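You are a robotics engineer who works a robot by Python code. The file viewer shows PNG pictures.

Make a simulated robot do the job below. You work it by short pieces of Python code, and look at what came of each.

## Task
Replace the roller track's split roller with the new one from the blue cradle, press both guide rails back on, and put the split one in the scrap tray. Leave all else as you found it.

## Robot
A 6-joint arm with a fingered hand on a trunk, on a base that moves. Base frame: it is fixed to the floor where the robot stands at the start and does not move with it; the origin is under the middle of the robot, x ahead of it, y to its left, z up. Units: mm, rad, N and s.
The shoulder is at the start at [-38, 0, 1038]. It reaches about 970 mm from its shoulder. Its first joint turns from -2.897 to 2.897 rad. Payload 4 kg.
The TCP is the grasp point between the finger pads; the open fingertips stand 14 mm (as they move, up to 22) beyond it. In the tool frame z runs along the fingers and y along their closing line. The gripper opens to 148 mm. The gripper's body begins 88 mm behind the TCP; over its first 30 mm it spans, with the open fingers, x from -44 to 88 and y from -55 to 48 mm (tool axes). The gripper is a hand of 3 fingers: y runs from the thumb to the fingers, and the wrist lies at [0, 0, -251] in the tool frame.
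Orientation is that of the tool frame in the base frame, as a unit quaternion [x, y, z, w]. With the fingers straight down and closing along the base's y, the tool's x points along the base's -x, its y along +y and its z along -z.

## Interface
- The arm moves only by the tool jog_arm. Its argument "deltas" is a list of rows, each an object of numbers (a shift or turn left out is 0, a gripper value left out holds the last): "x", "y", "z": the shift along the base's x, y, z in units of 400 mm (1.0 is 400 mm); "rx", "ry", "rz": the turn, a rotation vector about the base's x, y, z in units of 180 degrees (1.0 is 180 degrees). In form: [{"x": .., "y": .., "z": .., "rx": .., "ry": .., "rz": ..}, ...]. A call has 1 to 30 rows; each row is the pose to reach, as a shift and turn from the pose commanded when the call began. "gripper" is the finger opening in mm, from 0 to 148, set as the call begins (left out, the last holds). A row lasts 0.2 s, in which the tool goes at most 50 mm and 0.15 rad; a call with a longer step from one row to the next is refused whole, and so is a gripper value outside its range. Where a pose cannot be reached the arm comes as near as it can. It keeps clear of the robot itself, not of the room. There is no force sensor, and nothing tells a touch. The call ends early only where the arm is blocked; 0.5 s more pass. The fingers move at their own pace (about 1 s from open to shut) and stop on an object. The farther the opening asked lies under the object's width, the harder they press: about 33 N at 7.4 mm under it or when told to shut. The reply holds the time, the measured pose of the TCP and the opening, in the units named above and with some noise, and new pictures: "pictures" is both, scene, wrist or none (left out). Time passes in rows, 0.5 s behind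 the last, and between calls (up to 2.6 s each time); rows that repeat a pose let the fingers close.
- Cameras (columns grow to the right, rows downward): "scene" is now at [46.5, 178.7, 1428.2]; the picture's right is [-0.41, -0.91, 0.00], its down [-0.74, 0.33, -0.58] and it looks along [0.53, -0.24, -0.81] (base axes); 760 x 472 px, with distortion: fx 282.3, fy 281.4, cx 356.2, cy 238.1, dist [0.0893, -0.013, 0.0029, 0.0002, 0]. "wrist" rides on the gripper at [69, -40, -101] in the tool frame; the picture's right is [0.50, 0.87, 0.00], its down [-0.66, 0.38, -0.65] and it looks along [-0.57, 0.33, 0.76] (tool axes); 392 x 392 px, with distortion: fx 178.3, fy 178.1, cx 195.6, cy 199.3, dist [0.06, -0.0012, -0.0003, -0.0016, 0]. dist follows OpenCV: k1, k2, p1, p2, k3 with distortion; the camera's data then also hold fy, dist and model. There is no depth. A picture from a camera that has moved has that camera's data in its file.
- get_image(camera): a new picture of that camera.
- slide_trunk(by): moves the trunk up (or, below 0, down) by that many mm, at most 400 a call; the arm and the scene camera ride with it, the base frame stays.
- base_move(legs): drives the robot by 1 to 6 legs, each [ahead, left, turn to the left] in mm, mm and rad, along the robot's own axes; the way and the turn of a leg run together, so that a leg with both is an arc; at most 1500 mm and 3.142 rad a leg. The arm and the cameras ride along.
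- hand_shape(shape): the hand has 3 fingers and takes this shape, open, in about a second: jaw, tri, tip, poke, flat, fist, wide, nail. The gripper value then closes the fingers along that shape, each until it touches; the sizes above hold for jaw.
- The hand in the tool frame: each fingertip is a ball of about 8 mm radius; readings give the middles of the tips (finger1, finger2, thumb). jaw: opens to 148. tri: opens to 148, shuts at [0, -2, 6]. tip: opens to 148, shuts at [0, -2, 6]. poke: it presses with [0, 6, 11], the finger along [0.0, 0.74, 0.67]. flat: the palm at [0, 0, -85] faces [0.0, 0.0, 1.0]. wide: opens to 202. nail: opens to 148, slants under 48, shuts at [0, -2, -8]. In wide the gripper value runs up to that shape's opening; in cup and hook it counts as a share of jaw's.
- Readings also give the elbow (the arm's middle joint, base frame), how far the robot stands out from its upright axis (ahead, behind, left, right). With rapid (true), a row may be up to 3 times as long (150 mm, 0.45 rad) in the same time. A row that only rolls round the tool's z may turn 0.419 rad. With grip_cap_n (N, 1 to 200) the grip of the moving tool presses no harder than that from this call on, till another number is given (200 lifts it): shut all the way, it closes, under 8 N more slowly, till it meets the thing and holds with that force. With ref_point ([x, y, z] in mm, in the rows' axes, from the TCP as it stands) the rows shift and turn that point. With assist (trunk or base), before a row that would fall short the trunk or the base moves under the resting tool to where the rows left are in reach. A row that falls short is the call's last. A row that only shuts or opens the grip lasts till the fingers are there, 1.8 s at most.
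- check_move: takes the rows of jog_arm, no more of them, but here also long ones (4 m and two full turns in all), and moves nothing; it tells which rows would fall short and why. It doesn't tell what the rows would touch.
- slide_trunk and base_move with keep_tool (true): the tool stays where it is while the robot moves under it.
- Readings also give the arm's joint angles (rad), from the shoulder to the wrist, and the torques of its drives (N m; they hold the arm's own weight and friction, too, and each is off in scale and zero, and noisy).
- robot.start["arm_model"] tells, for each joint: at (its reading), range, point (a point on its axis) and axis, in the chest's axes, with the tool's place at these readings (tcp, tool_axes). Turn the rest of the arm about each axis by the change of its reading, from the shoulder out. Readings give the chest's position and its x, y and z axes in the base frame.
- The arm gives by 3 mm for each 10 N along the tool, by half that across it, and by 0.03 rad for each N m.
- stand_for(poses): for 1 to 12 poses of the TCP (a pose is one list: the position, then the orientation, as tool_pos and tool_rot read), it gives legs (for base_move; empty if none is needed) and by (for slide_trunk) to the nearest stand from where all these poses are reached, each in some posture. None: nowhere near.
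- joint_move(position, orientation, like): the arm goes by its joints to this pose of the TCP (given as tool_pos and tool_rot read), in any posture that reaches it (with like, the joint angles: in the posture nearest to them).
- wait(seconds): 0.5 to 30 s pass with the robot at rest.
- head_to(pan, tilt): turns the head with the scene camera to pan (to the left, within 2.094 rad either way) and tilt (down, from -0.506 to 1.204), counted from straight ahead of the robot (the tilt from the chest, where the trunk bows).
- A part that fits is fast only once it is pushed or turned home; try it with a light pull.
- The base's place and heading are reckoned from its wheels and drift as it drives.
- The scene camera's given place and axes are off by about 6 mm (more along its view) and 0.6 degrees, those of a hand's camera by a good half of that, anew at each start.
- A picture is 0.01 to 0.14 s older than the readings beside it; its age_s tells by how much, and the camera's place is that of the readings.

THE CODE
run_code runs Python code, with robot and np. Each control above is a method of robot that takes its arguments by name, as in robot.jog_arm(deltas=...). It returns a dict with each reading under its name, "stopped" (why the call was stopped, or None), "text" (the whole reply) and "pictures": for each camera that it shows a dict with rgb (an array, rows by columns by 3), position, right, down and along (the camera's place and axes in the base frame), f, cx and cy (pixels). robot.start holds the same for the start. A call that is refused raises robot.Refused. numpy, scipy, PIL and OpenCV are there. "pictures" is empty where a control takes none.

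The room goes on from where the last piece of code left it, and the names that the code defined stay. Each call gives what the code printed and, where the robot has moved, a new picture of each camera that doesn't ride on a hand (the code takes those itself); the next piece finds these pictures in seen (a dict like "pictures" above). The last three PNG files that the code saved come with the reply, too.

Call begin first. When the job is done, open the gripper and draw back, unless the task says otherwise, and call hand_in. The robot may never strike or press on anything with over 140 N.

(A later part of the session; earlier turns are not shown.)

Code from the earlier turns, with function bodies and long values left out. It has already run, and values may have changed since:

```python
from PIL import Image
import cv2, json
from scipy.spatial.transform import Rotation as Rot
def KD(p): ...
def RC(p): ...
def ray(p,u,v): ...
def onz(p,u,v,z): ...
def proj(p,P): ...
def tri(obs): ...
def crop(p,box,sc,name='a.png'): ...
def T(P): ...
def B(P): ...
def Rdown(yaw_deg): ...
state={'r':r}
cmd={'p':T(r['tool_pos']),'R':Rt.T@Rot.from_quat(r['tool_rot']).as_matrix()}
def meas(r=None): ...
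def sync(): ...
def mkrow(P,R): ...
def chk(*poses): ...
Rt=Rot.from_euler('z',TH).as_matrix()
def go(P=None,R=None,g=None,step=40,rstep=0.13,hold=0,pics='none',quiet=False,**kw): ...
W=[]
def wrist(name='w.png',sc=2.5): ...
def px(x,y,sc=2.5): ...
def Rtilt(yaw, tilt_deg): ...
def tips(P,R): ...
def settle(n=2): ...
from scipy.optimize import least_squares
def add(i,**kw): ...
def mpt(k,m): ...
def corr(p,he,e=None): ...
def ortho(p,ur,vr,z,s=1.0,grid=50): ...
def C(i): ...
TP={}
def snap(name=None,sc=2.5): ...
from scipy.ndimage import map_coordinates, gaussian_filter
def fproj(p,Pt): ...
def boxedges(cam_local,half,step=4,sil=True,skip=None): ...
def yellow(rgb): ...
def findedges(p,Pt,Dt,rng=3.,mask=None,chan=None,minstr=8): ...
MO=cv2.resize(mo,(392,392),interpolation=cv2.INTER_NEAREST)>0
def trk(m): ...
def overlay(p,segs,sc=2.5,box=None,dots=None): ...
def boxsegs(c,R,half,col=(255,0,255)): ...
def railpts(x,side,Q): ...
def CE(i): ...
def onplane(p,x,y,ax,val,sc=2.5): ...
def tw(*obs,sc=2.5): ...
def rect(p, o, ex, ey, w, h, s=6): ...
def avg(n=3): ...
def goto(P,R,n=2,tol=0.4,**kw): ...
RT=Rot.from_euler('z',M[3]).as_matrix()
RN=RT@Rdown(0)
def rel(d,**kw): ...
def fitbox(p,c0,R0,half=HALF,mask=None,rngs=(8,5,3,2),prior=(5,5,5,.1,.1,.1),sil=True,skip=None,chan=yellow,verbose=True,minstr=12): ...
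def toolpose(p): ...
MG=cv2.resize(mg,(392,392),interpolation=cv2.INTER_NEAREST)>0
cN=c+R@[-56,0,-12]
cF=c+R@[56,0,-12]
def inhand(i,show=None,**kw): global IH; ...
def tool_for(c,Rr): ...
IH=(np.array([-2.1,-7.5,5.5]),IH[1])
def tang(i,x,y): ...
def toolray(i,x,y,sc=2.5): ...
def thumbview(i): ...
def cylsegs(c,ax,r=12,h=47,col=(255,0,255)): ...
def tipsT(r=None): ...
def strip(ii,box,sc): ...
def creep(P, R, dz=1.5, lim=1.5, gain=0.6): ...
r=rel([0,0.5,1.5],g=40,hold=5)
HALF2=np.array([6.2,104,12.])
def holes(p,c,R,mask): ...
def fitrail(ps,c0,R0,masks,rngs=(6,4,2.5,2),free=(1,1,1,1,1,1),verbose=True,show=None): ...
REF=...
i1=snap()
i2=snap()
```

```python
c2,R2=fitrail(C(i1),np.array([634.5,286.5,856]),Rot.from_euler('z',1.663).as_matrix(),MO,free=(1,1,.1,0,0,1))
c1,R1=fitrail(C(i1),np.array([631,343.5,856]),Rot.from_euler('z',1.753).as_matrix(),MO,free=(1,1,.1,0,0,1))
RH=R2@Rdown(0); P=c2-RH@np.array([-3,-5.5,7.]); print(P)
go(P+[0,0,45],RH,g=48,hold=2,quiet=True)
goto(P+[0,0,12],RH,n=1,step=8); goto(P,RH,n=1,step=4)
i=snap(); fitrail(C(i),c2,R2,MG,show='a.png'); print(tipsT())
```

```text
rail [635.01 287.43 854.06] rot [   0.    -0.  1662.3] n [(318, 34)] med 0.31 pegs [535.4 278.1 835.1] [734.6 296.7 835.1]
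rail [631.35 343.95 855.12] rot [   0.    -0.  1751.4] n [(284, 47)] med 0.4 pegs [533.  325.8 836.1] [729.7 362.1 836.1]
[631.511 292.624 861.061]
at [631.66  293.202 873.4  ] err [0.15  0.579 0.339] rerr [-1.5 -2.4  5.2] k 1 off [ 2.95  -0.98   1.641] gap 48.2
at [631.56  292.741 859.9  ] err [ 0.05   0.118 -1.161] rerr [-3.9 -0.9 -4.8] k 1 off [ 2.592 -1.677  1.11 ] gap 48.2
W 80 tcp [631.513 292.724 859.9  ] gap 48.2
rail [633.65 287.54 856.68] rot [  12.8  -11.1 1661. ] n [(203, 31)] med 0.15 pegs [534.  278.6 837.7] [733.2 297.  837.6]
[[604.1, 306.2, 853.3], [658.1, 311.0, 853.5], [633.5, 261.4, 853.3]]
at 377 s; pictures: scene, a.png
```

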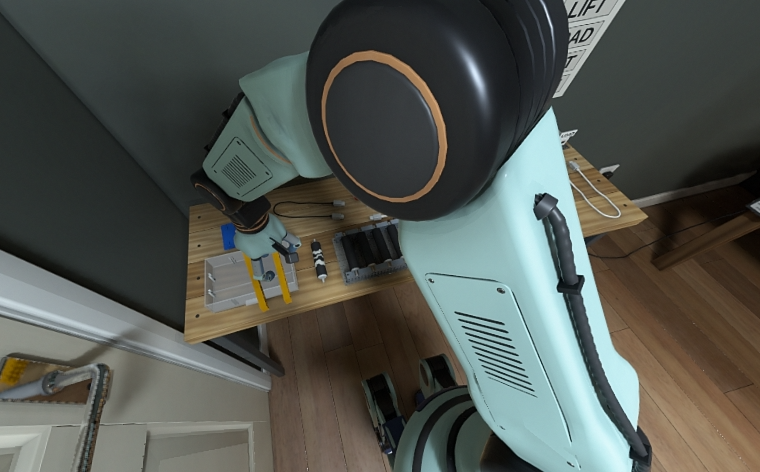

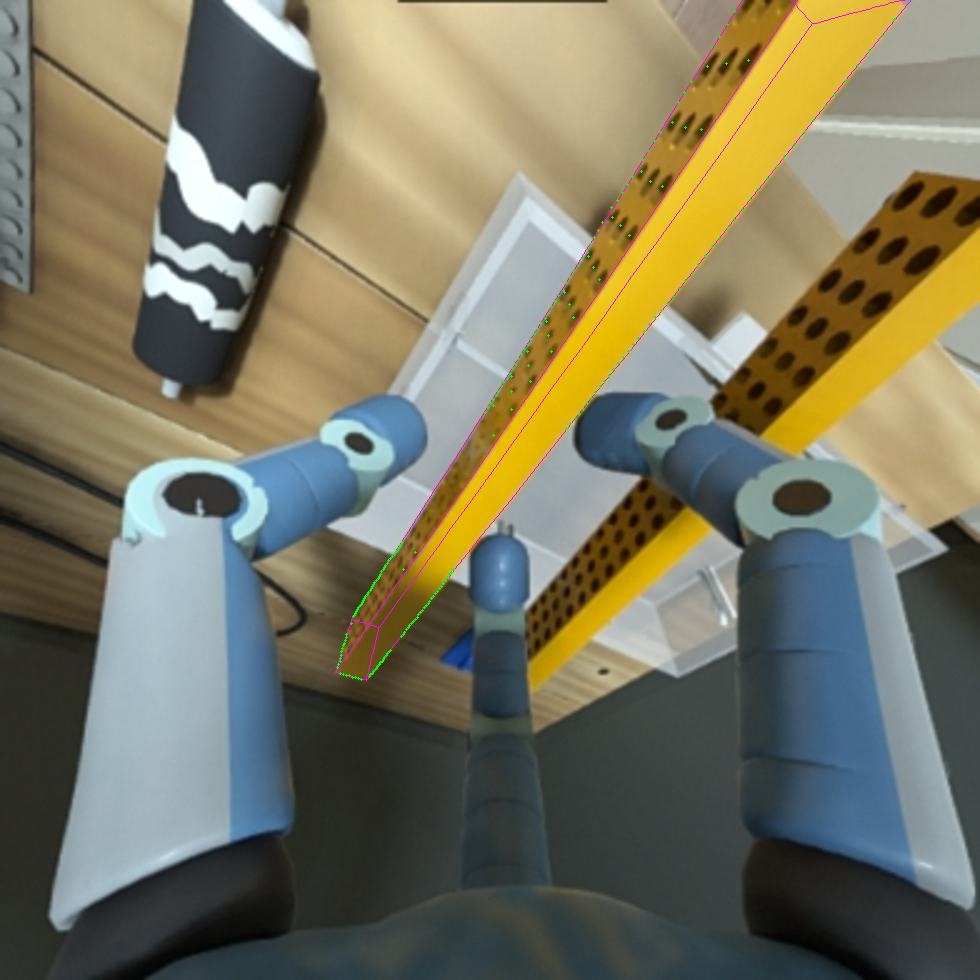

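```python
rel([-1.5,0,3.2],hold=2)
r=go(g=27,hold=3); print(r['fingertips'])
r=go(g=14,hold=4); print(r['fingertips'])
def railnow(show=None,guess=None,**kw):
    global IH
    i=snap(); tp,tR=toolpose(W[i])
    c0,R0=guess if guess is not None else (tp+tR@IH[0],tR@IH[1])
    c,R=fitrail(C(i),c0,R0,MG,show=show,**kw); IH=(tR.T@(c-tp),tR.T@R)
    print('  in hand',IH[0].round(2),(Rot.from_matrix(Rdown(0)@IH[1]).as_rotvec()*1000).round(1)); return c,R
railnow(guess=(np.array([633.65,286,856.7]),R2))
rel([0,0,15],step=3,hold=1); railnow('a.png'); print(state['r']['fingertips'])
```

```text
t 377.6 pos [629.899 292.782 863.4  ] err [-2.703  1.835 -1.971] rerr [0.003, -0.001, 0.006] gap 48.2 tq [-0.82, -18.22, -0.53, -5.7, -0.02, -0.07, 0.02]
t 379.2 pos [629.899 292.782 863.4  ] err [-2.703  1.835 -1.971] rerr [0.003, -0.001, 0.006] gap 28.3 tq [-1.02, -18.43, -0.7, -6.0, -0.1, -0.1, 0.0]
[[19.6, 11.4, 5.5], [-20.7, 11.7, 5.6], [-0.1, -22.1, 6.1]]
t 380.8 pos [629.899 292.782 863.3  ] err [-2.703  1.835 -2.071] rerr [0.003, -0.001, 0.006] gap 18.4 tq [-1.0, -18.86, -0.29, -5.98, -0.01, -0.09, -0.04]
[[6.1, 7.3, 2.0], [-5.3, 7.4, 1.8], [-0.1, -14.3, 5.0]]
W 81 tcp [629.899 292.782 863.3  ] gap 18.1
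rail [634.15 289.14 859.42] rot [  85.5  -61.6 1663.5] n [(176, 30)] med 0.2 pegs [534.2 281.3 841.6] [733.3 300.5 839.5]
  in hand [-1.82 -4.76  4.43] [ 14.1 -98.8   7.6]
t 383.3 pos [630.782 291.505 881.   ] err [-1.82   0.559  0.629] rerr [0.005, -0.003, 0.004] gap 17.1 tq [-1.45, -17.85, -0.17, -6.09, -0.03, -0.08, 0.02]
W 82 tcp [630.877 291.539 880.7  ] gap 17.2
rail [633.7  288.81 873.48] rot [  96.2  -77.7 1666.4] n [(181, 31)] med 0.16 pegs [533.9 280.9 855.2] [732.9 300.8 854. ]
  in hand [-1.89 -4.71  4.93] [   8.5 -113.5    9.9]
[[6.0, 8.2, 2.0], [-5.7, 8.4, 3.1], [-0.1, -14.3, 5.0]]
at 384 s; pictures: scene, a.png
```

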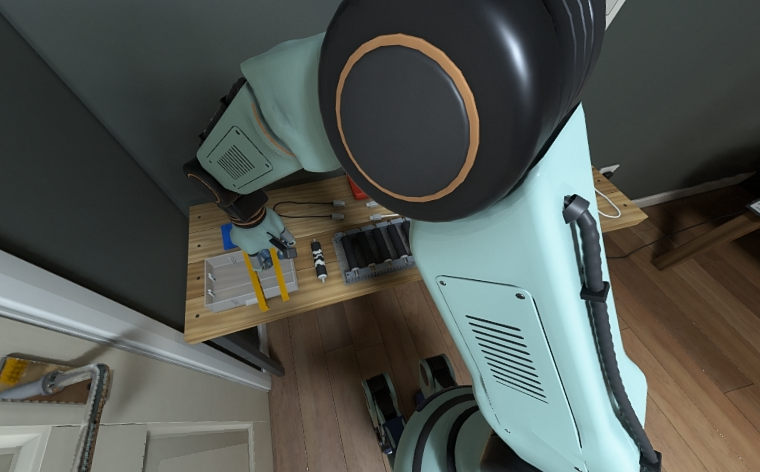

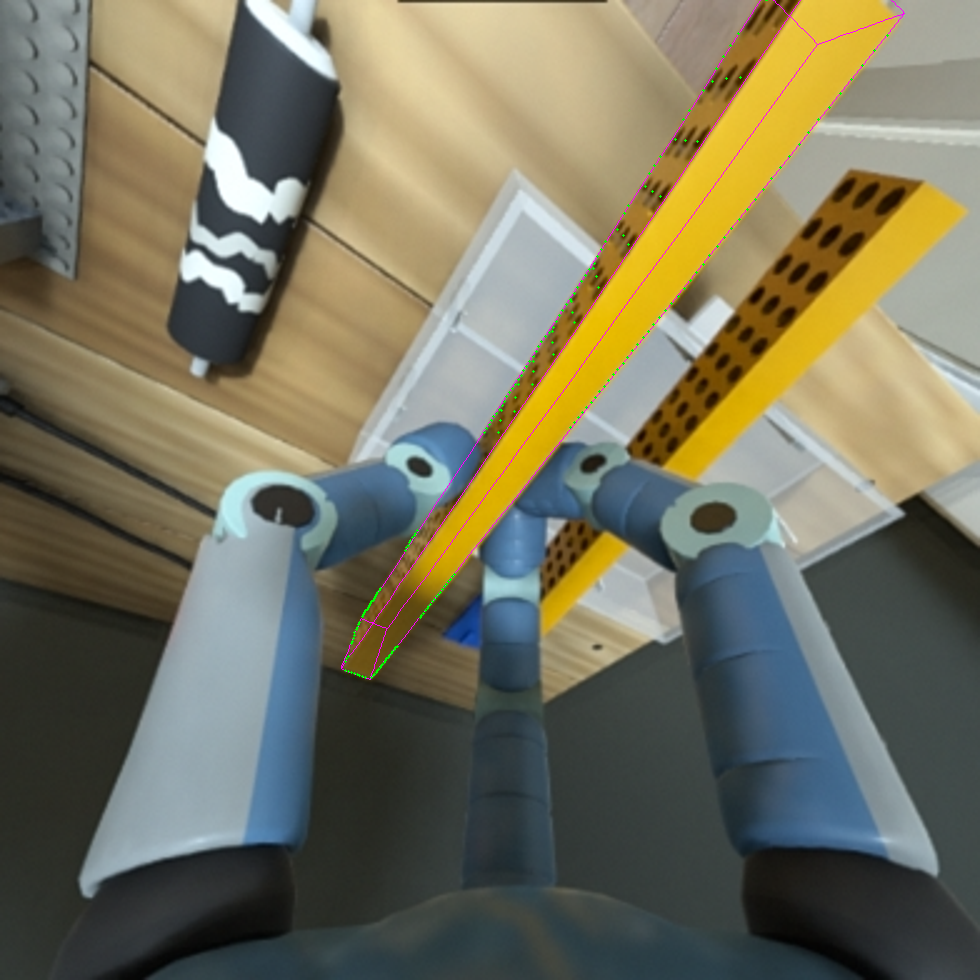

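```python
rel([0,0,50],step=10,quiet=True)
cT,RTg=REF['F']
P,R=tool_for(cT+[0,0,75],RTg); go(P,R,step=20,rstep=0.08,quiet=True); railnow()
P,R=tool_for(cT+[0,0,25],RTg); goto(P,R,step=10,n=1); c,Rr=railnow('a.png')
```

```text
W 83 tcp [683.463  44.678 922.1  ] gap 17.2
rail [678.11  34.99 914.36] rot [38.   1.4 14.5] n [(229, 21)] med 0.2 pegs [676.5 135.6 899.2] [679.7 -64.2 891.6]
  in hand [-10.17  -4.3    6.27] [ 34.3 -88.   17.6]
at [682.842  52.318 873.7  ] err [-0.065  0.261 -0.088] rerr [-2.8  5.1  3.4] k 1 off [ 1.263 -1.645  1.459] gap 17.2
W 84 tcp [682.842  52.318 873.7  ] gap 17.2
rail [678.54  41.68 867.87] rot [  3.9 -30.    0.5] n [(225, 29)] med 0.16 pegs [678.9 141.7 849.3] [679.3 -58.2 848.5]
  in hand [-10.5   -4.19   6.3 ] [  35.7 -104.9   16.1]
at 395 s; pictures: scene, a.png
```

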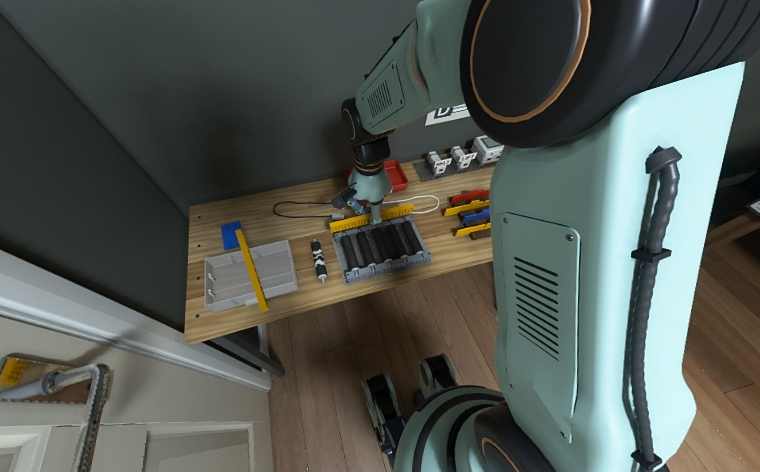

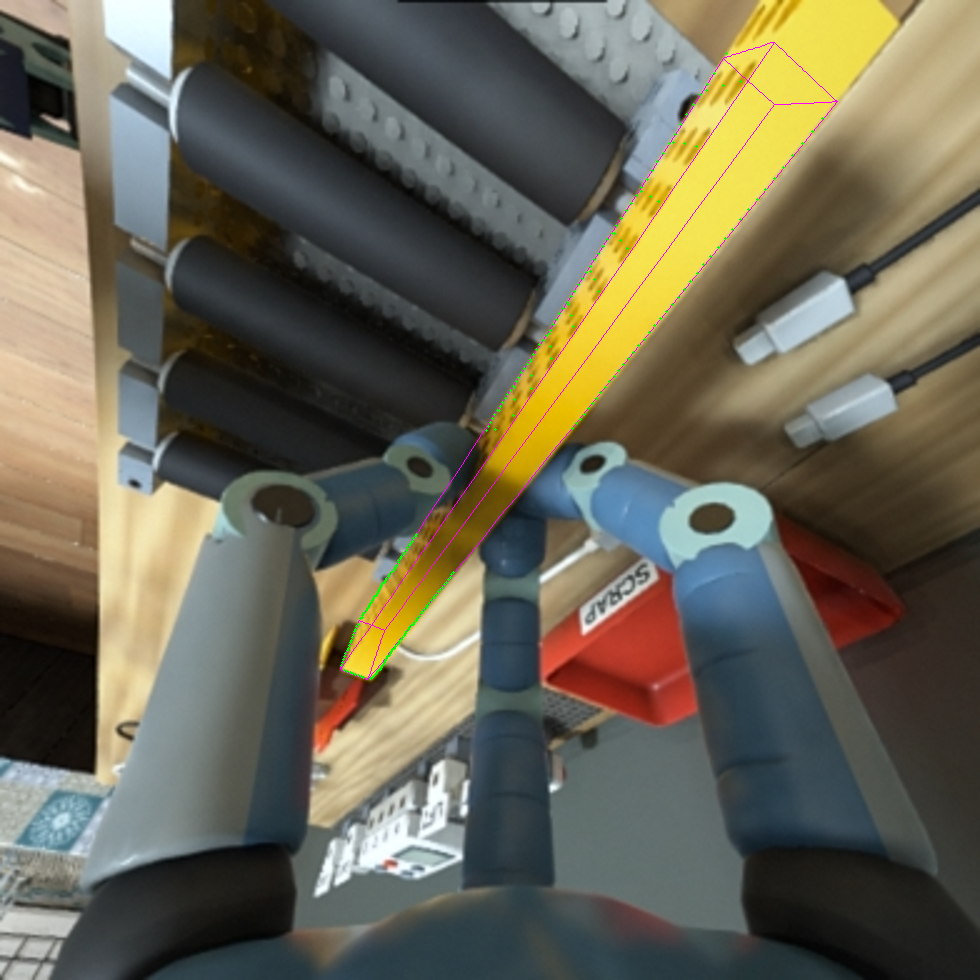

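```python
def fitrail(ps,c0,R0,masks,rngs=(4,3,2,2),free=(1,1,1,1,1,1),verbose=True,show=None):
    if isinstance(ps,dict): ps=[ps];masks=[masks]
    x=np.zeros(6); f=lambda x:(c0+R0@x[:3],R0@Rot.from_rotvec(x[3:]).as_matrix())
    for k,rng in enumerate(rngs):
        prior=np.array([5,0.05 if k==0 else 3,5,.1,.1,.1])*np.maximum(free,1e-4)
        c,R=f(x); O=[]
        for p,mask in zip(ps,masks):
            Q,D=boxedges((T(p['position'])-c)@R,HALF2,step=1.5)
            ok,e,n=findedges(p,c+Q@R.T,D@R.T,rng,mask,chan=yellow,minstr=12); Q,e,n,D=Q[ok],e[ok],n[ok],D[ok]
            sg=np.where(D[:,1]>0.5,0.9,0.5)
            H,HEp,_=holes(p,c,R,mask) if k>0 else (np.zeros((0,3)),np.zeros((0,2)),0)
            O.append((p,Q,e,n,sg,H,HEp))
        def res(x):
            c,R=f(x); r=[x/prior]
            for p,Q,e,n,sg,H,HEp in O:
                r.append(((fproj(p,c+Q@R.T)-e)*n).sum(1)/sg)
                if len(H): r.append(((fproj(p,c+H@R.T)-HEp)/0.5).ravel())
            return np.concatenate(r)
        def loss(z):
            o=np.array([np.log1p(z),1/(1+z),-1/(1+z)**2]); o[0,:6]=z[:6];o[1,:6]=1;o[2,:6]=0; return o
        sol=least_squares(res,x,loss=loss,x_scale='jac',f_scale=max(0.7,rng/2.5)); x=sol.x
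    c,R=f(x)
    if verbose: print('rail',c.round(2),'rot',(Rot.from_matrix(R@RT.T).as_rotvec()*1000).round(1),'n',[(len(o[1]),len(o[5])) for o in O],'med',(np.median(abs(sol.fun))).round(2),'pegs',(c+R@[0,100,-19]).round(1),(c+R@[0,-100,-19]).round(1))
    if show: overlay(ps[0],boxsegs(c,R,HALF2),dots=np.r_[O[0][2],O[0][6]]).save(show)
    return c,R
for i in (36,37,42): fitrail(C(i),cF,RT,MG)
IH=(np.array([-2.2,-4.7,4.9]),Rdown(0).T@Rot.from_rotvec([.0085,-.1135,.01]).as_matrix())
railnow()
P,R=tool_for(cT+[0,0,20],RTg); goto(P,R,step=5,n=2); c,Rr=railnow('a.png')
```

```text
rail [678.18  42.31 844.12] rot [  8.7 -20.5   0.5] n [(220, 29)] med 0.15 pegs [678.4 142.5 826. ] [678.8 -57.5 824.3]
rail [677.68  41.62 842.74] rot [  9.  -20.1   2.1] n [(221, 29)] med 0.14 pegs [677.7 141.8 824.6] [678.4 -58.2 822.9]
rail [678.24  42.42 843.11] rot [  7.  -20.8   2.2] n [(220, 29)] med 0.15 pegs [678.2 142.5 824.8] [679.  -57.4 823.4]
W 85 tcp [682.842  52.318 873.7  ] gap 17.2
rail [678.1   49.68 869.41] rot [-18.8 -33.6  -5.6] n [(225, 30)] med 0.14 pegs [679.2 149.3 848.5] [678.3 -50.7 852.3]
  in hand [-2.56 -4.88  4.55] [  13.2 -108.4    9.1]
at [683.039  44.525 867.   ] err [-0.29   0.175 -0.187] rerr [ 0.7 -1.1 -3.9] k 2 off [ 1.538 -0.472  1.887] gap 16.1
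W 86 tcp [682.992  44.508 867.   ] gap 16.7
rail [678.66  43.88 863.01] rot [ 18.5 -21.1  -0.6] n [(225, 30)] med 0.14 pegs [678.9 144.2 845.9] [679.2 -55.8 842.2]
  in hand [-2.53 -5.06  4.62] [  23.7 -114.2   11. ]
at 401 s; pictures: scene, a.png
```

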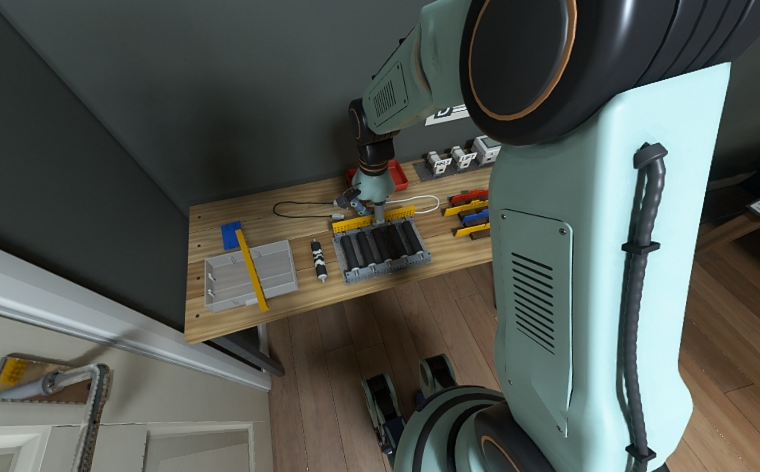

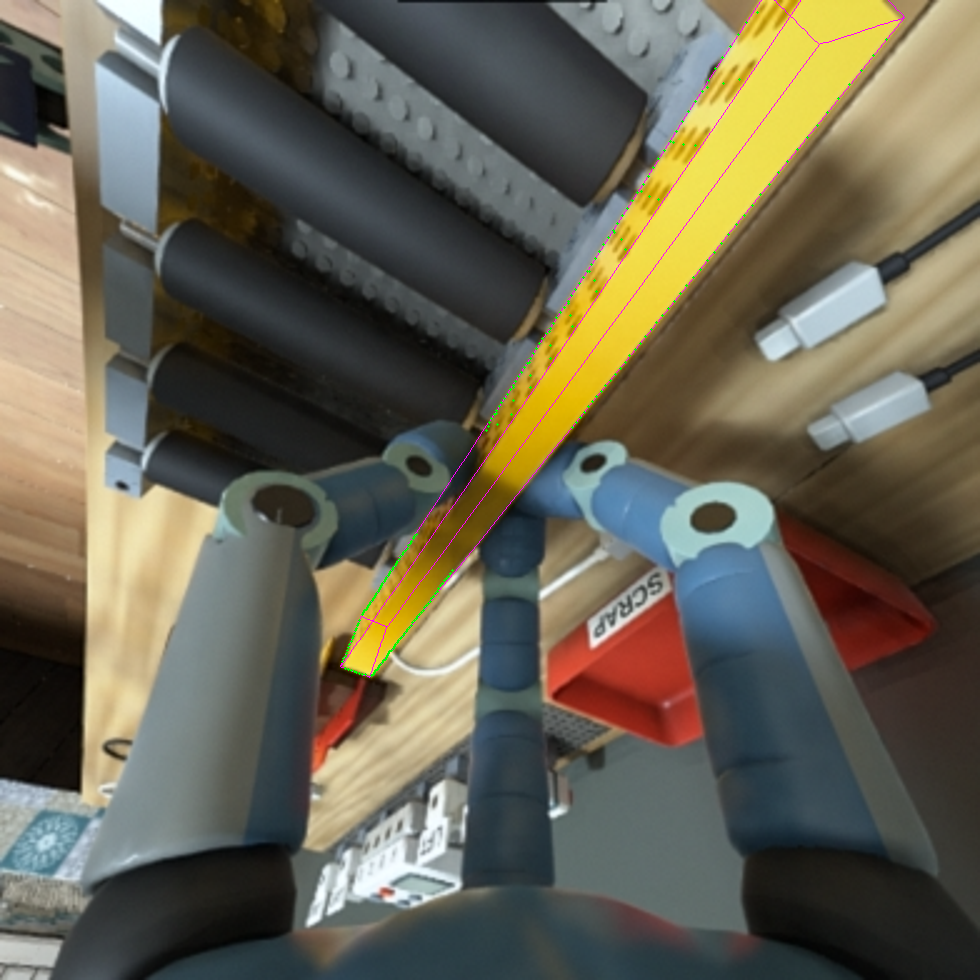

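```python
for k in range(4):
    r=go(hold=0,quiet=True,pics='wrist'); p=r['pictures']['wrist']; W.append(p); TP[len(W)-1]=r
    tp,tR=toolpose(p); print(r['time'],meas()[0],tp,p['age_s'],r['finger_gap'],r['fingertips'])
    c,R=fitrail(C(len(W)-1),tp+tR@IH[0],tR@IH[1],MG); IH=(tR.T@(c-tp),tR.T@R); print('  in hand',IH[0].round(2),(Rot.from_matrix(Rdown(0)@IH[1]).as_rotvec()*1000).round(1))
for i in range(76,87): print(i,toolpose(W[i])[0]-meas(TP[i])[0])
```

```text
401.6 [682.992  44.508 867.   ] [684.123  46.478 867.123] 0.127 16.7 [[5.8, 8.3, 2.2], [-6.6, 7.8, 1.5], [0.6, -15.5, 6.0]]
rail [678.58  44.   863.06] rot [ 14.  -15.4  -1.5] n [(224, 30)] med 0.14 pegs [678.8 144.3 845.5] [678.9 -55.7 842.7]
  in hand [-2.51 -5.12  4.57] [  19.1 -108.5    9.9]
402.2 [682.992  44.508 867.   ] [684.157  46.384 867.123] 0.13 16.2 [[5.8, 8.3, 2.2], [-6.6, 7.8, 1.5], [0.6, -15.5, 6.0]]
rail [678.6   43.86 862.93] rot [ 17.6 -23.5  -0.8] n [(225, 30)] med 0.14 pegs [678.9 144.2 845.7] [679.1 -55.8 842.2]
  in hand [-2.55 -5.12  4.7 ] [  22.7 -116.6   10.8]
402.5 [682.992  44.508 867.   ] [684.157  46.384 867.123] 0.131 16.5 [[7.1, 7.4, 2.3], [-6.6, 7.8, 1.5], [0.6, -15.5, 6.0]]
rail [678.58  43.88 862.94] rot [ 15.7 -23.3   0.1] n [(225, 30)] med 0.14 pegs [678.8 144.2 845.5] [679.2 -55.8 842.4]
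  in hand [-2.53 -5.14  4.69] [  20.8 -116.4   11.6]
403.0 [682.992  44.508 867.   ] [684.157  46.384 867.123] 0.134 17.2 [[5.5, 7.1, 2.2], [-5.9, 7.4, 1.9], [0.6, -15.5, 6.0]]
rail [678.48  43.9  863.11] rot [ 17.8 -17.   -0.9] n [(224, 30)] med 0.14 pegs [678.7 144.2 845.9] [678.9 -55.7 842.3]
  in hand [-2.51 -5.25  4.54] [  22.9 -110.1   10.7]
76 [ 0.37   1.395 -0.468]
77 [ 0.932  0.709 -1.128]
78 [ 1.577  1.356 -0.806]
79 [ 0.683  0.766 -0.334]
80 [0.685 1.779 0.474]
81 [1.998 0.961 0.517]
82 [ 0.515  1.812 -2.304]
83 [-0.514  0.466 -1.85 ]
84 [ 0.493 -0.016 -0.201]
85 [ 0.499 -0.013 -0.201]
86 [1.165 1.875 0.123]
at 403 s; pictures: scene
```

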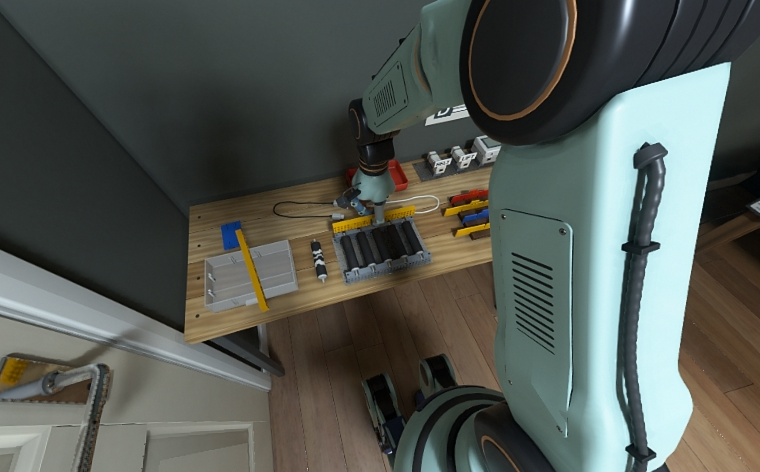

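```python
def railerr(c,R,key):
    cT,RTg=REF[key]; w=Rot.from_matrix(R@RTg.T).as_rotvec()
    a=c+R@[0,100,-19]-(cT+RTg@[0,100,-19]); b=c+R@[0,-100,-19]-(cT+RTg@[0,-100,-19])
    return a,b,w
def look(key,show=None):
    global IH
    r=go(hold=0,quiet=True,pics='wrist'); p=r['pictures']['wrist']; W.append(p); TP[len(W)-1]=r
    tp,tR=toolpose(p); c,R=fitrail(C(len(W)-1),tp+tR@IH[0],tR@IH[1],MG,verbose=False,show=show); IH=(tR.T@(c-tp),tR.T@R)
    a,b,w=railerr(c,R,key)
    print('W%d t%.0f pegL'%(len(W)-1,r['time']),a.round(1),'pegR',b.round(1),'w',(w*1000).round(0),'ih',IH[0].round(1),'tcp-cmd',(tp-cmd['p']).round(1),'tq',r['joint torques'],'g',r['finger_gap'])
    return c,R,a,b,w
def servo(key,h,n=3,gain=0.9,wg=(0.8,0.5,0.9),tol=0.3):
    for k in range(n+1):
        c,R,a,b,w=look(key); m=(a+b)/2
        if k==n or (max(abs(a[:2]).max(),abs(b[:2]).max())<tol and abs(m[2]-h)<0.7): break
        dR=Rot.from_rotvec(-w*np.array(wg)).as_matrix(); piv=c+R@[0,0,-19]
        go(piv+dR@(cmd['p']-piv)+gain*(np.array([0,0,h])-m),dR@cmd['R'],step=2,hold=2,quiet=True)
    return c,R,a,b,w
servo('F',11,n=4);
```

```text
W91 t403 pegL [ 0.8  2.3 20.8] pegR [-0.5  2.3 19.4] w [ 7.  7. -6.] ih [-2.6 -5.4  4.4] tcp-cmd [-0.7  2.6 -2. ] tq [0.41, -18.32, -0.63, -5.9, 0.03, 0.0, 0.03] g 17.1
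W92 t406 pegL [-1.7 -0.9 11.5] pegR [-0.5 -0.9 10.2] w [ 7. -7.  6.] ih [-2.5 -5.3  4.5] tcp-cmd [-2.1  1.3 -3. ] tq [0.18, -18.18, -0.49, -5.44, -0.01, 0.08, 0.07] g 16.4
W93 t406 pegL [-0.1 -1.3 10.1] pegR [ 1.  -1.2 10.1] w [ 0. -3.  6.] ih [-2.5 -5.3  4.6] tcp-cmd [-1.5  0.2 -3.8] tq [0.43, -18.69, -0.71, -5.44, -0.06, 0.06, 0.01] g 16.4
W94 t408 pegL [ 2.  -0.6 12.3] pegR [ 1.5 -0.6 12.7] w [-2. -4. -3.] ih [-2.6 -5.3  4.5] tcp-cmd [ 0.2 -0.3 -2.2] tq [0.46, -18.16, -0.63, -5.56, -0.04, 0.04, -0.01] g 16.4
W95 t409 pegL [-1.   1.1 11.1] pegR [-1.5  1.1 11.1] w [-0. -6. -2.] ih [-2.5 -5.3  4.5] tcp-cmd [-1.4  0.9 -2.3] tq [0.34, -17.94, -0.25, -5.89, -0.11, -0.01, -0.02] g 16.4
at 409 s; pictures: scene
```

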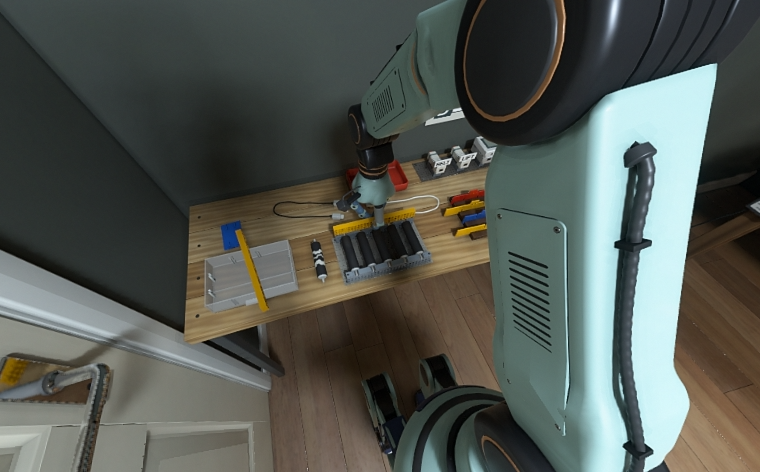

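```python
def allrays(p):
    K,D=KD(p); uu,vv=np.meshgrid(np.arange(392.),np.arange(392.))
    n=cv2.undistortPointsIter(np.stack([uu,vv],-1).reshape(-1,1,2),K,D,None,None,(3,50,1e-9))[:,0]
    d=T(np.c_[n,np.ones(len(n))]@RC(p).T); return T(p['position']),d/np.linalg.norm(d,axis=1)[:,None]
def hitbox(o,d,lo,hi):
    with np.errstate(divide='ignore',invalid='ignore'):
        t1=(np.array(lo)-o)/d;t2=(np.array(hi)-o)/d
    tn=np.minimum(t1,t2).max(1);tf=np.maximum(t1,t2).min(1); return np.where((tn<tf)&(tn>0),tn,np.inf)
def hitcyl(o,d,v,z,r,u0,u1):
    oo=o[1:]-[v,z]; a=(d[:,1:]**2).sum(1); b=d[:,1:]@oo; c=oo@oo-r*r; q=b*b-a*c
    t=(-b-np.sqrt(np.maximum(q,0)))/a; u=o[0]+t*d[:,0]; t=np.where((q>0)&(u>u0)&(u<u1),t,np.inf)
    tc=(u0-o[0])/d[:,0]; pc=o[1:]+tc[:,None]*d[:,1:]-[v,z]; return np.minimum(t,np.where(((pc**2).sum(1)<r*r)&(tc>0),tc,np.inf))
def norml(rgb,s):
    g=np.log(rgb.astype(float).mean(2)+12); a=gaussian_filter(g,s); b=gaussian_filter(g,s*3+2); h=a-b
    return h/np.sqrt(gaussian_filter(h*h,8)+0.03**2)
MGd=cv2.dilate(MG.astype('u1'),np.ones((9,9)))>0
def railmask(p,c,R,grow=7):
    m=np.zeros((392,392),'u1'); Q=np.array([[a,y,b] for a in(-6.2,6.2) for b in(-12,12) for y in np.linspace(-104,104,27)]).reshape(4,27,3)
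    q=fproj(p,c+Q.reshape(-1,3)@R.T).reshape(4,27,2)
    for k in range(26): cv2.fillConvexPoly(m,cv2.convexHull(q[:,k:k+2].reshape(-1,2).astype('i4')),1)
    return cv2.dilate(m,np.ones((2*grow+1,)*2))>0
class Ref:
    def __init__(s,i,key):
        s.p=p=C(i); s.key=key
        s.c,s.R=fitrail(p,cF if key=='F' else cN,RT,MG)
        o,d=allrays(p)
        ts=[hitbox(o,d,[517,-120,780],[722,175,799.3]),hitbox(o,d,[722,-60,780],[815,175,805]),hitbox(o,d,[554.4,-70.5,790],[690.4,153.5,802.3]),
            hitbox(o,d,[560.3,-62.5,790],[572.4,145.5,830]),hitbox(o,d,[672.3,-62.5,790],[684.4,145.5,830 if key=='F' else 854])]
        ts+=[hitcyl(o,d,v,825,11.3,574.5,670.5) for v in(-38.5,41.5,81.5,121.5,1.5)]
        ts=np.array(ts); t=ts.min(0); lab=ts.argmin(0)
        bad=(~np.isfinite(t)|(lab==len(ts)-1)).reshape(392,392)
        bad=(cv2.dilate(bad.astype('u1'),np.ones((5,5)))>0)|MGd|railmask(p,s.c,s.R); bad[:4]=bad[-4:]=True; bad[:,:4]=bad[:,-4:]=True
        s.X=o+d*np.where(np.isfinite(t),t,0)[:,None]; s.bad=bad; s.lv={}
        for sg in (2.0,1.2,0.7):
            I=norml(p['rgb'],sg); gm=np.hypot(*np.gradient(I)); gm[bad]=0
            sel=np.flatnonzero(gm.ravel()>np.percentile(gm[~bad],60))[::2]
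            s.lv[sg]=(s.X[sel],I.ravel()[sel])
    def register(s,p,mask):
        x=np.zeros(6)
        for sg,(X,v) in s.lv.items():
            I=norml(p['rgb'],sg); q=fproj(corr(p,x),X); qi=np.clip(q.round().astype(int),0,391)
            ok=(q.min(1)>5)&(q.max(1)<386)&~mask[qi[:,1],qi[:,0]]; X,v=X[ok],v[ok]
            def res(x):
                q=fproj(corr(p,x),X); return np.r_[(map_coordinates(I,[q[:,1],q[:,0]],order=1,mode='nearest')-v)/0.3,x/np.array([1,1,1,.004,.004,.004])*3]
            sol=least_squares(res,x,loss='cauchy',x_scale=[1,1,1,.005,.005,.005],diff_step=None,max_nfev=25); x=sol.x
        return corr(p,x),x,np.median(abs(sol.fun))*.3
import time
RF=[Ref(i,'F') for i in (37,42)]
def relerr(i,refs,guess=None,verbose=True):
    global IH
    p=C(i); tp,tR=toolpose(W[i]); c0,R0=guess if guess is not None else (tp+tR@IH[0],tR@IH[1])
    c,R=fitrail(p,c0,R0,MG,verbose=False); IH=(tR.T@(c-tp),tR.T@R)
    mask=MGd|railmask(p,c,R); out=[]
    Rc=Rt.T@RC(p); cc=Rc.T@(c-T(p['position'])); RR=Rc.T@R
    for ref in refs:
        q,x,med=ref.register(p,mask); Rq=Rt.T@RC(q); c2=T(q['position'])+Rq@cc; R2=Rq@RR
        a=c2+R2@[0,100,-19]-(ref.c+ref.R@[0,100,-19]); b=c2+R2@[0,-100,-19]-(ref.c+ref.R@[0,-100,-19]); w=Rot.from_matrix(R2@ref.R.T).as_rotvec()
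        out.append(np.r_[a,b,w])
        if verbose: print('  W',i,a.round(1),b.round(1),(w*1000).round(0),'x',x[:3].round(1),(x[3:]*1000).round(1),'med %.2f'%med)
    o=np.mean(out,0); return c,R,o[:3],o[3:6],o[6:]
keep=IH; t0=time.time()
for i in (36,38,39,40,41): relerr(i,RF,guess=(cF,RT))
IH=keep
for i in (91,92,93,94,95): relerr(i,RF)
print(time.time()-t0)
```

```text
rail [677.68  41.62 842.74] rot [  9.  -20.1   2.1] n [(221, 29)] med 0.14 pegs [677.7 141.8 824.6] [678.4 -58.2 822.9]
rail [678.24  42.42 843.11] rot [  7.  -20.8   2.2] n [(220, 29)] med 0.15 pegs [678.2 142.5 824.8] [679.  -57.4 823.4]
  W 36 [ 0.  -0.  -0.1] [-0.  -0.  -0.2] [ 0.  2. -0.] x [-0.7 -0.5  1.4] [ 1.5 -0.2 -2. ] med 0.09
  W 36 [-0.  -0.   0.1] [ 0.1 -0.  -0.2] [1. 2. 0.] x [ 0.1 -0.6  0.9] [ 0.5  0.3 -2.5] med 0.11
  W 38 [ 0.1 -0.  -0.3] [-0.  -0.   0.1] [-2.  2. -1.] x [-0.  -0.5 -0.1] [ 0.4  0.  -1.2] med 0.09
  W 38 [ 0.  -0.1 -0.1] [ 0.  -0.1 -0. ] [-0.  2.  0.] x [ 0.7 -0.7 -0.6] [-0.9  1.1 -1.3] med 0.13
  W 39 [-0.   0.   0.1] [-0.   0.   0.1] [-0.  1.  0.] x [ 0.5 -0.4  0.1] [ 0.3  0.3 -0. ] med 0.12
  W 39 [-0.2  0.   0.3] [0.1 0.  0.1] [1. 0. 1.] x [ 1.2 -0.7 -0.6] [-1.5  1.9 -0.1] med 0.14
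  W 40 [-0.1 -0.  -0.3] [-0.1 -0.   0.2] [-3.  2. -0.] x [-0.5 -0.9  0.1] [-2.4  0.9 -0.8] med 0.15
  W 40 [-0.2  0.  -0.1] [-0.   0.   0.1] [-1.  1.  1.] x [ 0.2 -1.1 -0.5] [-3.5  2.1 -0.9] med 0.16
  W 41 [-0.1 -0.  -0. ] [-0.  -0.   0.2] [-1.  0.  0.] x [-0.6 -1.2  0.8] [-3.4  1.7  0.1] med 0.16
  W 41 [-0.2 -0.   0.2] [ 0.1 -0.   0.1] [ 0. -0.  1.] x [ 0.1 -1.4  0.2] [-4.6  2.7 -0.2] med 0.16
  W 91 [ 0.9  2.  20.1] [-0.6  2.  18.1] [10.  9. -7.] x [-0.5 -0.2  1.3] [3.6 0.2 0.3] med 0.27
  W 91 [ 0.8  1.9 20.2] [-0.5  1.9 17.9] [12.  9. -6.] x [ 0.2 -0.3  0.8] [2.5 1.3 0.3] med 0.28
  W 92 [-1.  -0.3 12. ] [ 0.5 -0.3 10.5] [ 8. -8.  7.] x [ 0.2 -0.1 -0.2] [-0.1  2.8  0.2] med 0.22
  W 92 [-0.9 -0.3 12.1] [ 0.6 -0.3 10.2] [10. -7.  8.] x [ 1.2 -0.  -0.6] [ 0.4  2.5 -0.8] med 0.23
  W 93 [ 0.3  0.1 11. ] [ 1.7  0.1 11. ] [ 0. -2.  7.] x [ 0.5 -0.3 -1. ] [ 0.3  1.4 -0.7] med 0.23
  W 93 [ 0.4  0.  11.1] [ 1.8  0.  10.6] [ 3. -1.  7.] x [ 1.4 -0.3 -1.4] [ 0.7  1.4 -1.4] med 0.23
  W 94 [ 1.2  0.1 12. ] [ 0.7  0.1 12. ] [ 0. -2. -2.] x [-0.8 -1.1  0. ] [ 1.9  1.2 -0.5] med 0.23
  W 94 [ 1.2  0.1 12.1] [ 0.9  0.1 11.7] [ 2. -1. -2.] x [ 0.1 -1.1 -0.4] [ 2.3  1.  -1.2] med 0.24
  W 95 [-1.1  1.5 11.4] [-1.4  1.5 10.9] [ 2. -4. -2.] x [-0.3 -0.   0. ] [ 3.2  1.3 -0.5] med 0.24
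  W 95 [-1.1  1.4 11.5] [-1.3  1.4 10.7] [ 4. -3. -1.] x [ 0.5 -0.  -0.4] [ 3.   1.5 -1. ] med 0.25
10.802856206893921
at 409 s; pictures: none, as the robot has not moved
```

```python
REFS={'F':RF}
def look(key,show=None,hold=0):
    r=go(hold=hold,quiet=True,pics='wrist'); p=r['pictures']['wrist']; W.append(p); TP[len(W)-1]=r; i=len(W)-1
    c,R,a,b,w=relerr(i,REFS[key],verbose=False)
    if show: overlay(C(i),boxsegs(c,R,HALF2)).save(show)
    print('W%d t%.0f L'%(i,r['time']),a.round(1),'R',b.round(1),'w',(w*1000).round(0),'ih',IH[0].round(1),'cmd',cmd['p'].round(1),'tq',r['joint torques'][1],r['joint torques'][3],'g',r['finger_gap'])
    return c,R,a,b,w
def nudge(st,d,w=(0,0,0),hold=2):
    c,R=st[:2]; dR=Rot.from_rotvec(w).as_matrix(); piv=c+R@[0,0,-19]
    go(piv+dR@(cmd['p']-piv)+np.array(d,float),dR@cmd['R'],step=1.5,hold=hold,quiet=True)
def servo(key,h,n=3,gain=0.7,wg=(0.6,0.3,0.6),tol=0.35):
    for k in range(n+1):
        st=look(key); c,R,a,b,w=st; m=(a+b)/2
        if k==n or (max(abs(a[:2]).max(),abs(b[:2]).max())<tol and abs(m[2]-h)<0.8): break
        nudge(st,gain*(np.array([0,0,h])-m),-w*np.array(wg))
    return st
st=servo('F',9,n=6)
```

```text
W96 t409 L [-1.1  1.5 11.6] R [-1.3  1.5 10.7] w [ 4. -4. -1.] ih [-2.5 -5.3  4.4] cmd [683.8  44.6 860.4] tq -18.26 -5.35 g 16.4
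W97 t410 L [ 0.2  1.4 11.3] R [-0.9  1.4  8. ] w [17.  2. -5.] ih [-2.6 -5.3  4.6] cmd [684.6  43.6 858.9] tq -18.42 -5.77 g 16.3
W98 t411 L [-0.5  0.6  9.4] R [-0.4  0.6  8.7] w [4. 5. 1.] ih [-2.7 -5.3  4.5] cmd [684.9  42.9 858.4] tq -17.68 -5.83 g 16.3
W99 t412 L [-0.6  0.5  9.4] R [-0.4  0.5  8.7] w [3. 6. 1.] ih [-2.7 -5.3  4.5] cmd [685.2  42.6 858.4] tq -18.2 -5.44 g 16.3
W100 t413 L [ 0.1 -0.7  9.2] R [ 0.3 -0.7  8.7] w [2. 5. 1.] ih [-2.7 -5.3  4.5] cmd [685.5  42.2 858.4] tq -18.42 -5.68 g 16.3
W101 t414 L [0.7 0.2 8.8] R [0.8 0.2 8.7] w [ 0. -1.  1.] ih [-2.7 -5.3  4.6] cmd [685.3  42.7 858.4] tq -17.9 -5.96 g 16.3
W102 t415 L [-0.6  0.4  9.2] R [ 0.3  0.4 10.1] w [-5. -6.  4.] ih [-2.6 -5.4  4.6] cmd [684.8  42.6 858.5] tq -18.03 -5.68 g 16.3
at 415 s; pictures: scene
```

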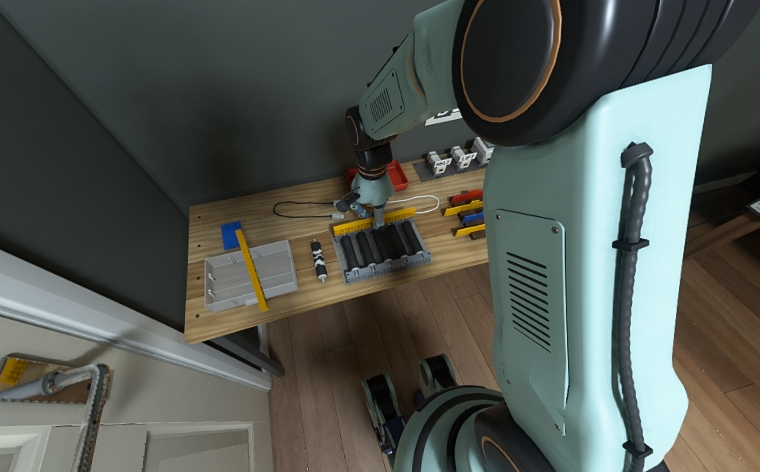

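```python
for k in range(4):
    c,R,a,b,w=st; m=(a+b)/2
    nudge(st,[-0.4*m[0],-0.4*m[1],-1.5],[0,0,-0.3*w[2]]); st=look('F','a.png')
```

```text
W103 t416 L [-0.9 -0.5  7.1] R [ 0.  -0.5  8. ] w [-5. -9.  5.] ih [-2.6 -5.4  4.5] cmd [684.9  42.4 857. ] tq -18.06 -5.36 g 16.3
W104 t418 L [-0.2  0.5  6.5] R [-0.2  0.5  6.4] w [ 1. -4. -0.] ih [-2.6 -5.3  4.5] cmd [685.   42.6 855.5] tq -18.37 -5.83 g 16.3
W105 t420 L [-0.2 -0.2  5.6] R [-0.4 -0.2  4.5] w [ 6. -1. -1.] ih [-2.6 -5.3  4.2] cmd [685.1  42.4 854. ] tq -18.06 -4.88 g 17.6
W106 t422 L [ 0.1 -0.2  4.3] R [-0.3 -0.2  2.1] w [11. -1. -2.] ih [-2.4 -5.2  4.7] cmd [685.2  42.5 852.5] tq -17.63 -5.42 g 16.7
at 422 s; pictures: scene, a.png
```

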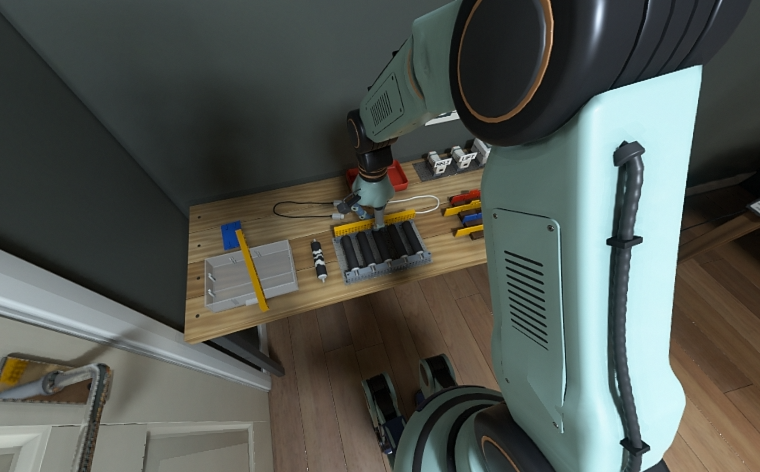

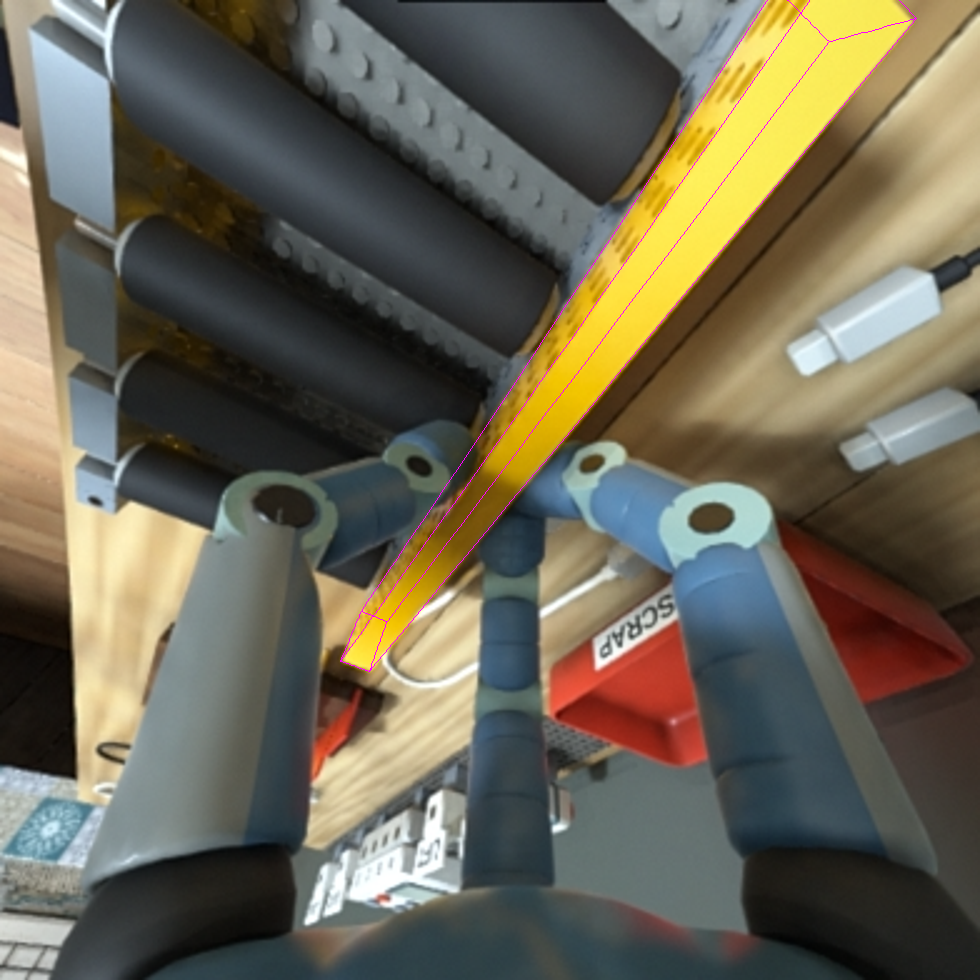

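```python
for k in range(4):
    c,R,a,b,w=st
    if max(a[2],b[2])<0.4: break
    nudge(st,[0,0,-1.5],[-0.3*w[0],0,0]); st=look('F','a.png')
```

```text
W107 t424 L [-0.2 -0.3  3.8] R [ 0.1 -0.2  0.9] w [14. -1.  1.] ih [-2.4 -5.1  4.5] cmd [685.2  42.6 851. ] tq -18.24 -5.26 g 16.9
W108 t425 L [ 0.2 -0.2  2.1] R [ 0.1 -0.2  0. ] w [10.  5. -0.] ih [-2.4 -5.2  4.4] cmd [685.2  42.7 849.5] tq -17.23 -5.26 g 17.2
W109 t426 L [ 0.2 -0.2  1.9] R [ 0.1 -0.1 -0. ] w [10.  6. -0.] ih [-2.4 -5.1  4.3] cmd [685.2  42.7 848. ] tq -16.79 -4.76 g 17.3
W110 t427 L [-0.   0.1  0.7] R [0.1 0.1 0.8] w [-0. 15.  1.] ih [-2.5 -5.1  4.4] cmd [685.2  42.8 846.5] tq -15.3 -4.45 g 17.0
at 427 s; pictures: scene, a.png
```

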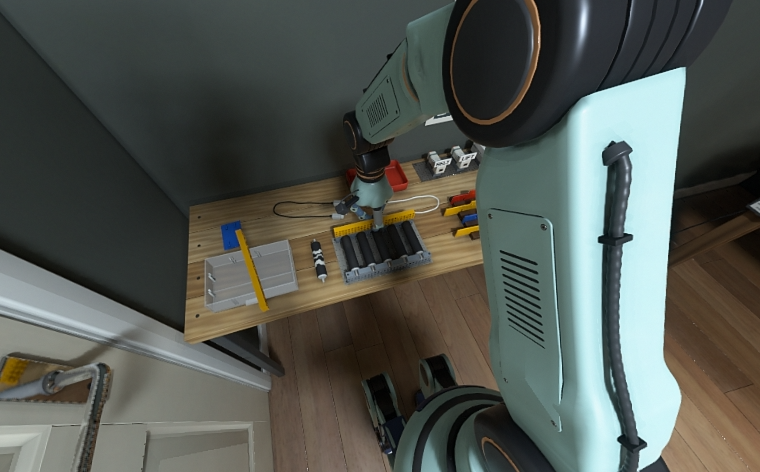

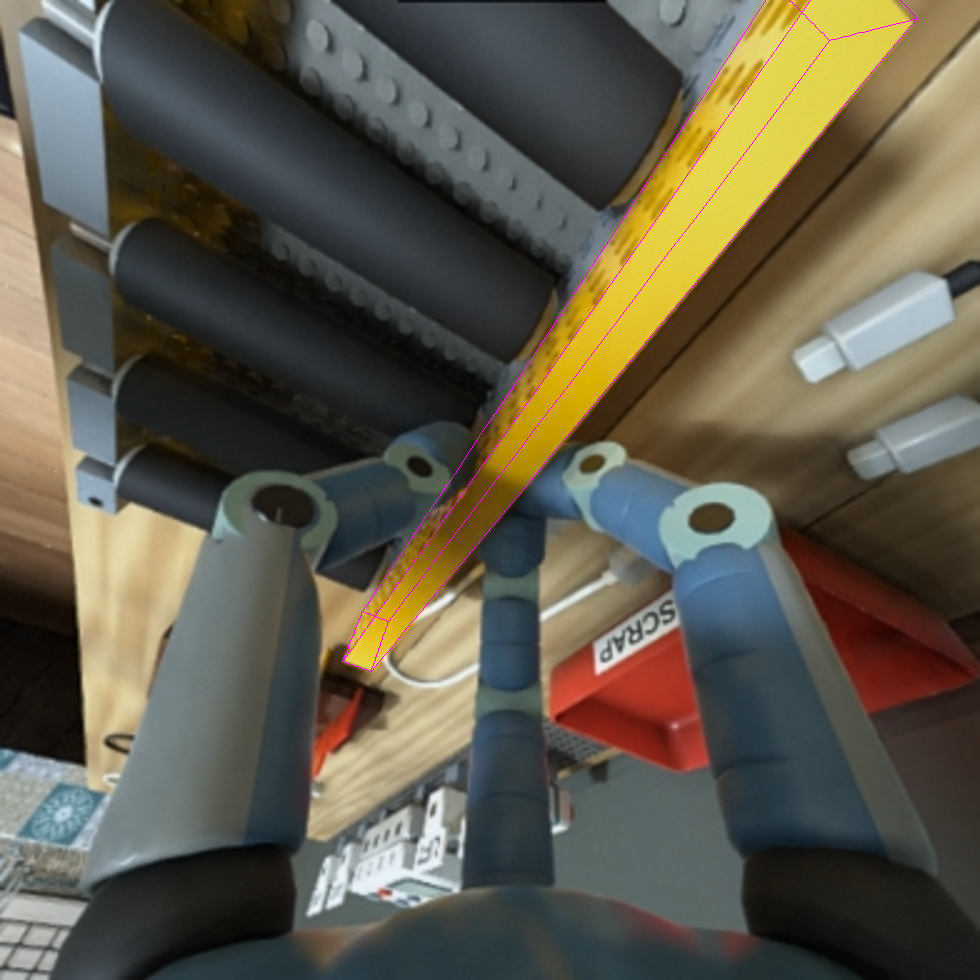

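```python
nudge(st,[0,0,-1.5]); st=look('F')
r=rel([0,0,4],g=48,hold=4); st=look('F') if False else None
i=snap(); relerr(i,RF,guess=(cF,RT))
rel([0,0,40],step=8,quiet=True)
OFF={'p':np.array([1.3,-0.8,2.0]),'w':np.zeros(3)}
def press(u,v,depth=9,R=None):
    R=RN if R is None else R
    go(np.array([u,v,885.])+OFF['p'],R,g=0,hold=4,quiet=True)
    go(np.array([u,v,871.])+OFF['p'],step=5,hold=2,quiet=True); r=go(quiet=True,pics='wrist'); t0=np.array(r['joint torques']); print('above',toolpose(r['pictures']['wrist'])[0],t0,r['fingertips'])
    for k in range(12):
        r=rel([0,0,-2],step=1,hold=1,quiet=True,pics='wrist'); tq=np.array(r['joint torques']); tp=toolpose(r['pictures']['wrist'])[0]
        F=(tq[1]-t0[1])/(np.hypot(u-213,v)/1000)
        print('  ',tp.round(1),'cmd z %.1f'%cmd['p'][2],'F~%.0f'%F,r['fingertips'])
        if F>depth: break
    go(hold=2,quiet=True); W.append(r['pictures']['wrist']); TP[len(W)-1]=r
    Image.fromarray(W[-1]['rgb']).resize((980,980),Image.BICUBIC).save('a.png')
    go(np.array([u,v,885.])+OFF['p'],step=4,quiet=True)
press(678.3,41.6+88,depth=22)
```

```text
W111 t428 L [-0.1  0.   0.2] R [-0.3  0.   0.3] w [-1. 24. -1.] ih [-2.5 -4.8  4.5] cmd [685.2  42.8 845. ] tq -12.67 -3.22 g 17.1
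t 429.9 pos [682.544  43.391 847.1  ] err [-2.685  0.58  -1.917] rerr [0.0, -0.003, 0.005] gap 47.6 tq [0.11, -17.88, -0.73, -5.33, -0.04, -0.1, -0.02]
W 112 tcp [682.638  43.425 846.9  ] gap 48.4
  W 112 [0.3 0.1 0.2] [-0.1  0.1 -0.5] [ 4.  3. -2.] x [0.2 1.2 0.9] [ 6.8  0.1 -0.5] med 0.27
  W 112 [0.2 0.  0.6] [ 0.1  0.1 -1.3] [10.  4. -1.] x [0.8 1.6 0.6] [10.1  2.8 -0.8] med 0.27
above [679.228 130.46  870.812] [  0.08 -17.82  -0.6   -5.75   0.05  -0.11   0.01] [[4.6, 3.2, 6.2], [-5.1, 3.0, 6.0], [0.4, -5.0, 5.0]]
   [678.5 130.4 869.7] cmd z 871.0 F~-0 [[4.6, 3.2, 6.2], [-5.1, 3.0, 6.0], [0.4, -5.0, 5.0]]
   [679.9 131.6 867.6] cmd z 869.0 F~2 [[4.6, 3.2, 6.2], [-5.1, 3.0, 6.0], [0.4, -5.0, 5.0]]
   [678.8 130.6 866.9] cmd z 867.0 F~9 [[4.6, 3.2, 6.2], [-5.1, 3.0, 6.0], [0.4, -5.0, 5.0]]
   [679.  130.6 866.8] cmd z 865.0 F~13 [[3.8, 3.0, 6.5], [-5.1, 3.0, 6.0], [0.4, -5.0, 5.0]]
   [679.2 130.6 866.7] cmd z 863.0 F~15 [[3.8, 3.0, 6.5], [-5.4, 3.2, 4.7], [0.4, -5.0, 5.0]]
   [679.3 130.7 866.6] cmd z 861.0 F~17 [[4.1, 2.9, 5.2], [-5.4, 3.2, 4.7], [0.4, -5.0, 5.0]]
   [680.6 130.9 867.1] cmd z 859.0 F~22 [[5.4, 3.7, 4.8], [-5.4, 3.2, 4.7], [0.4, -5.0, 5.0]]
at 443 s; pictures: scene, a.png
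```

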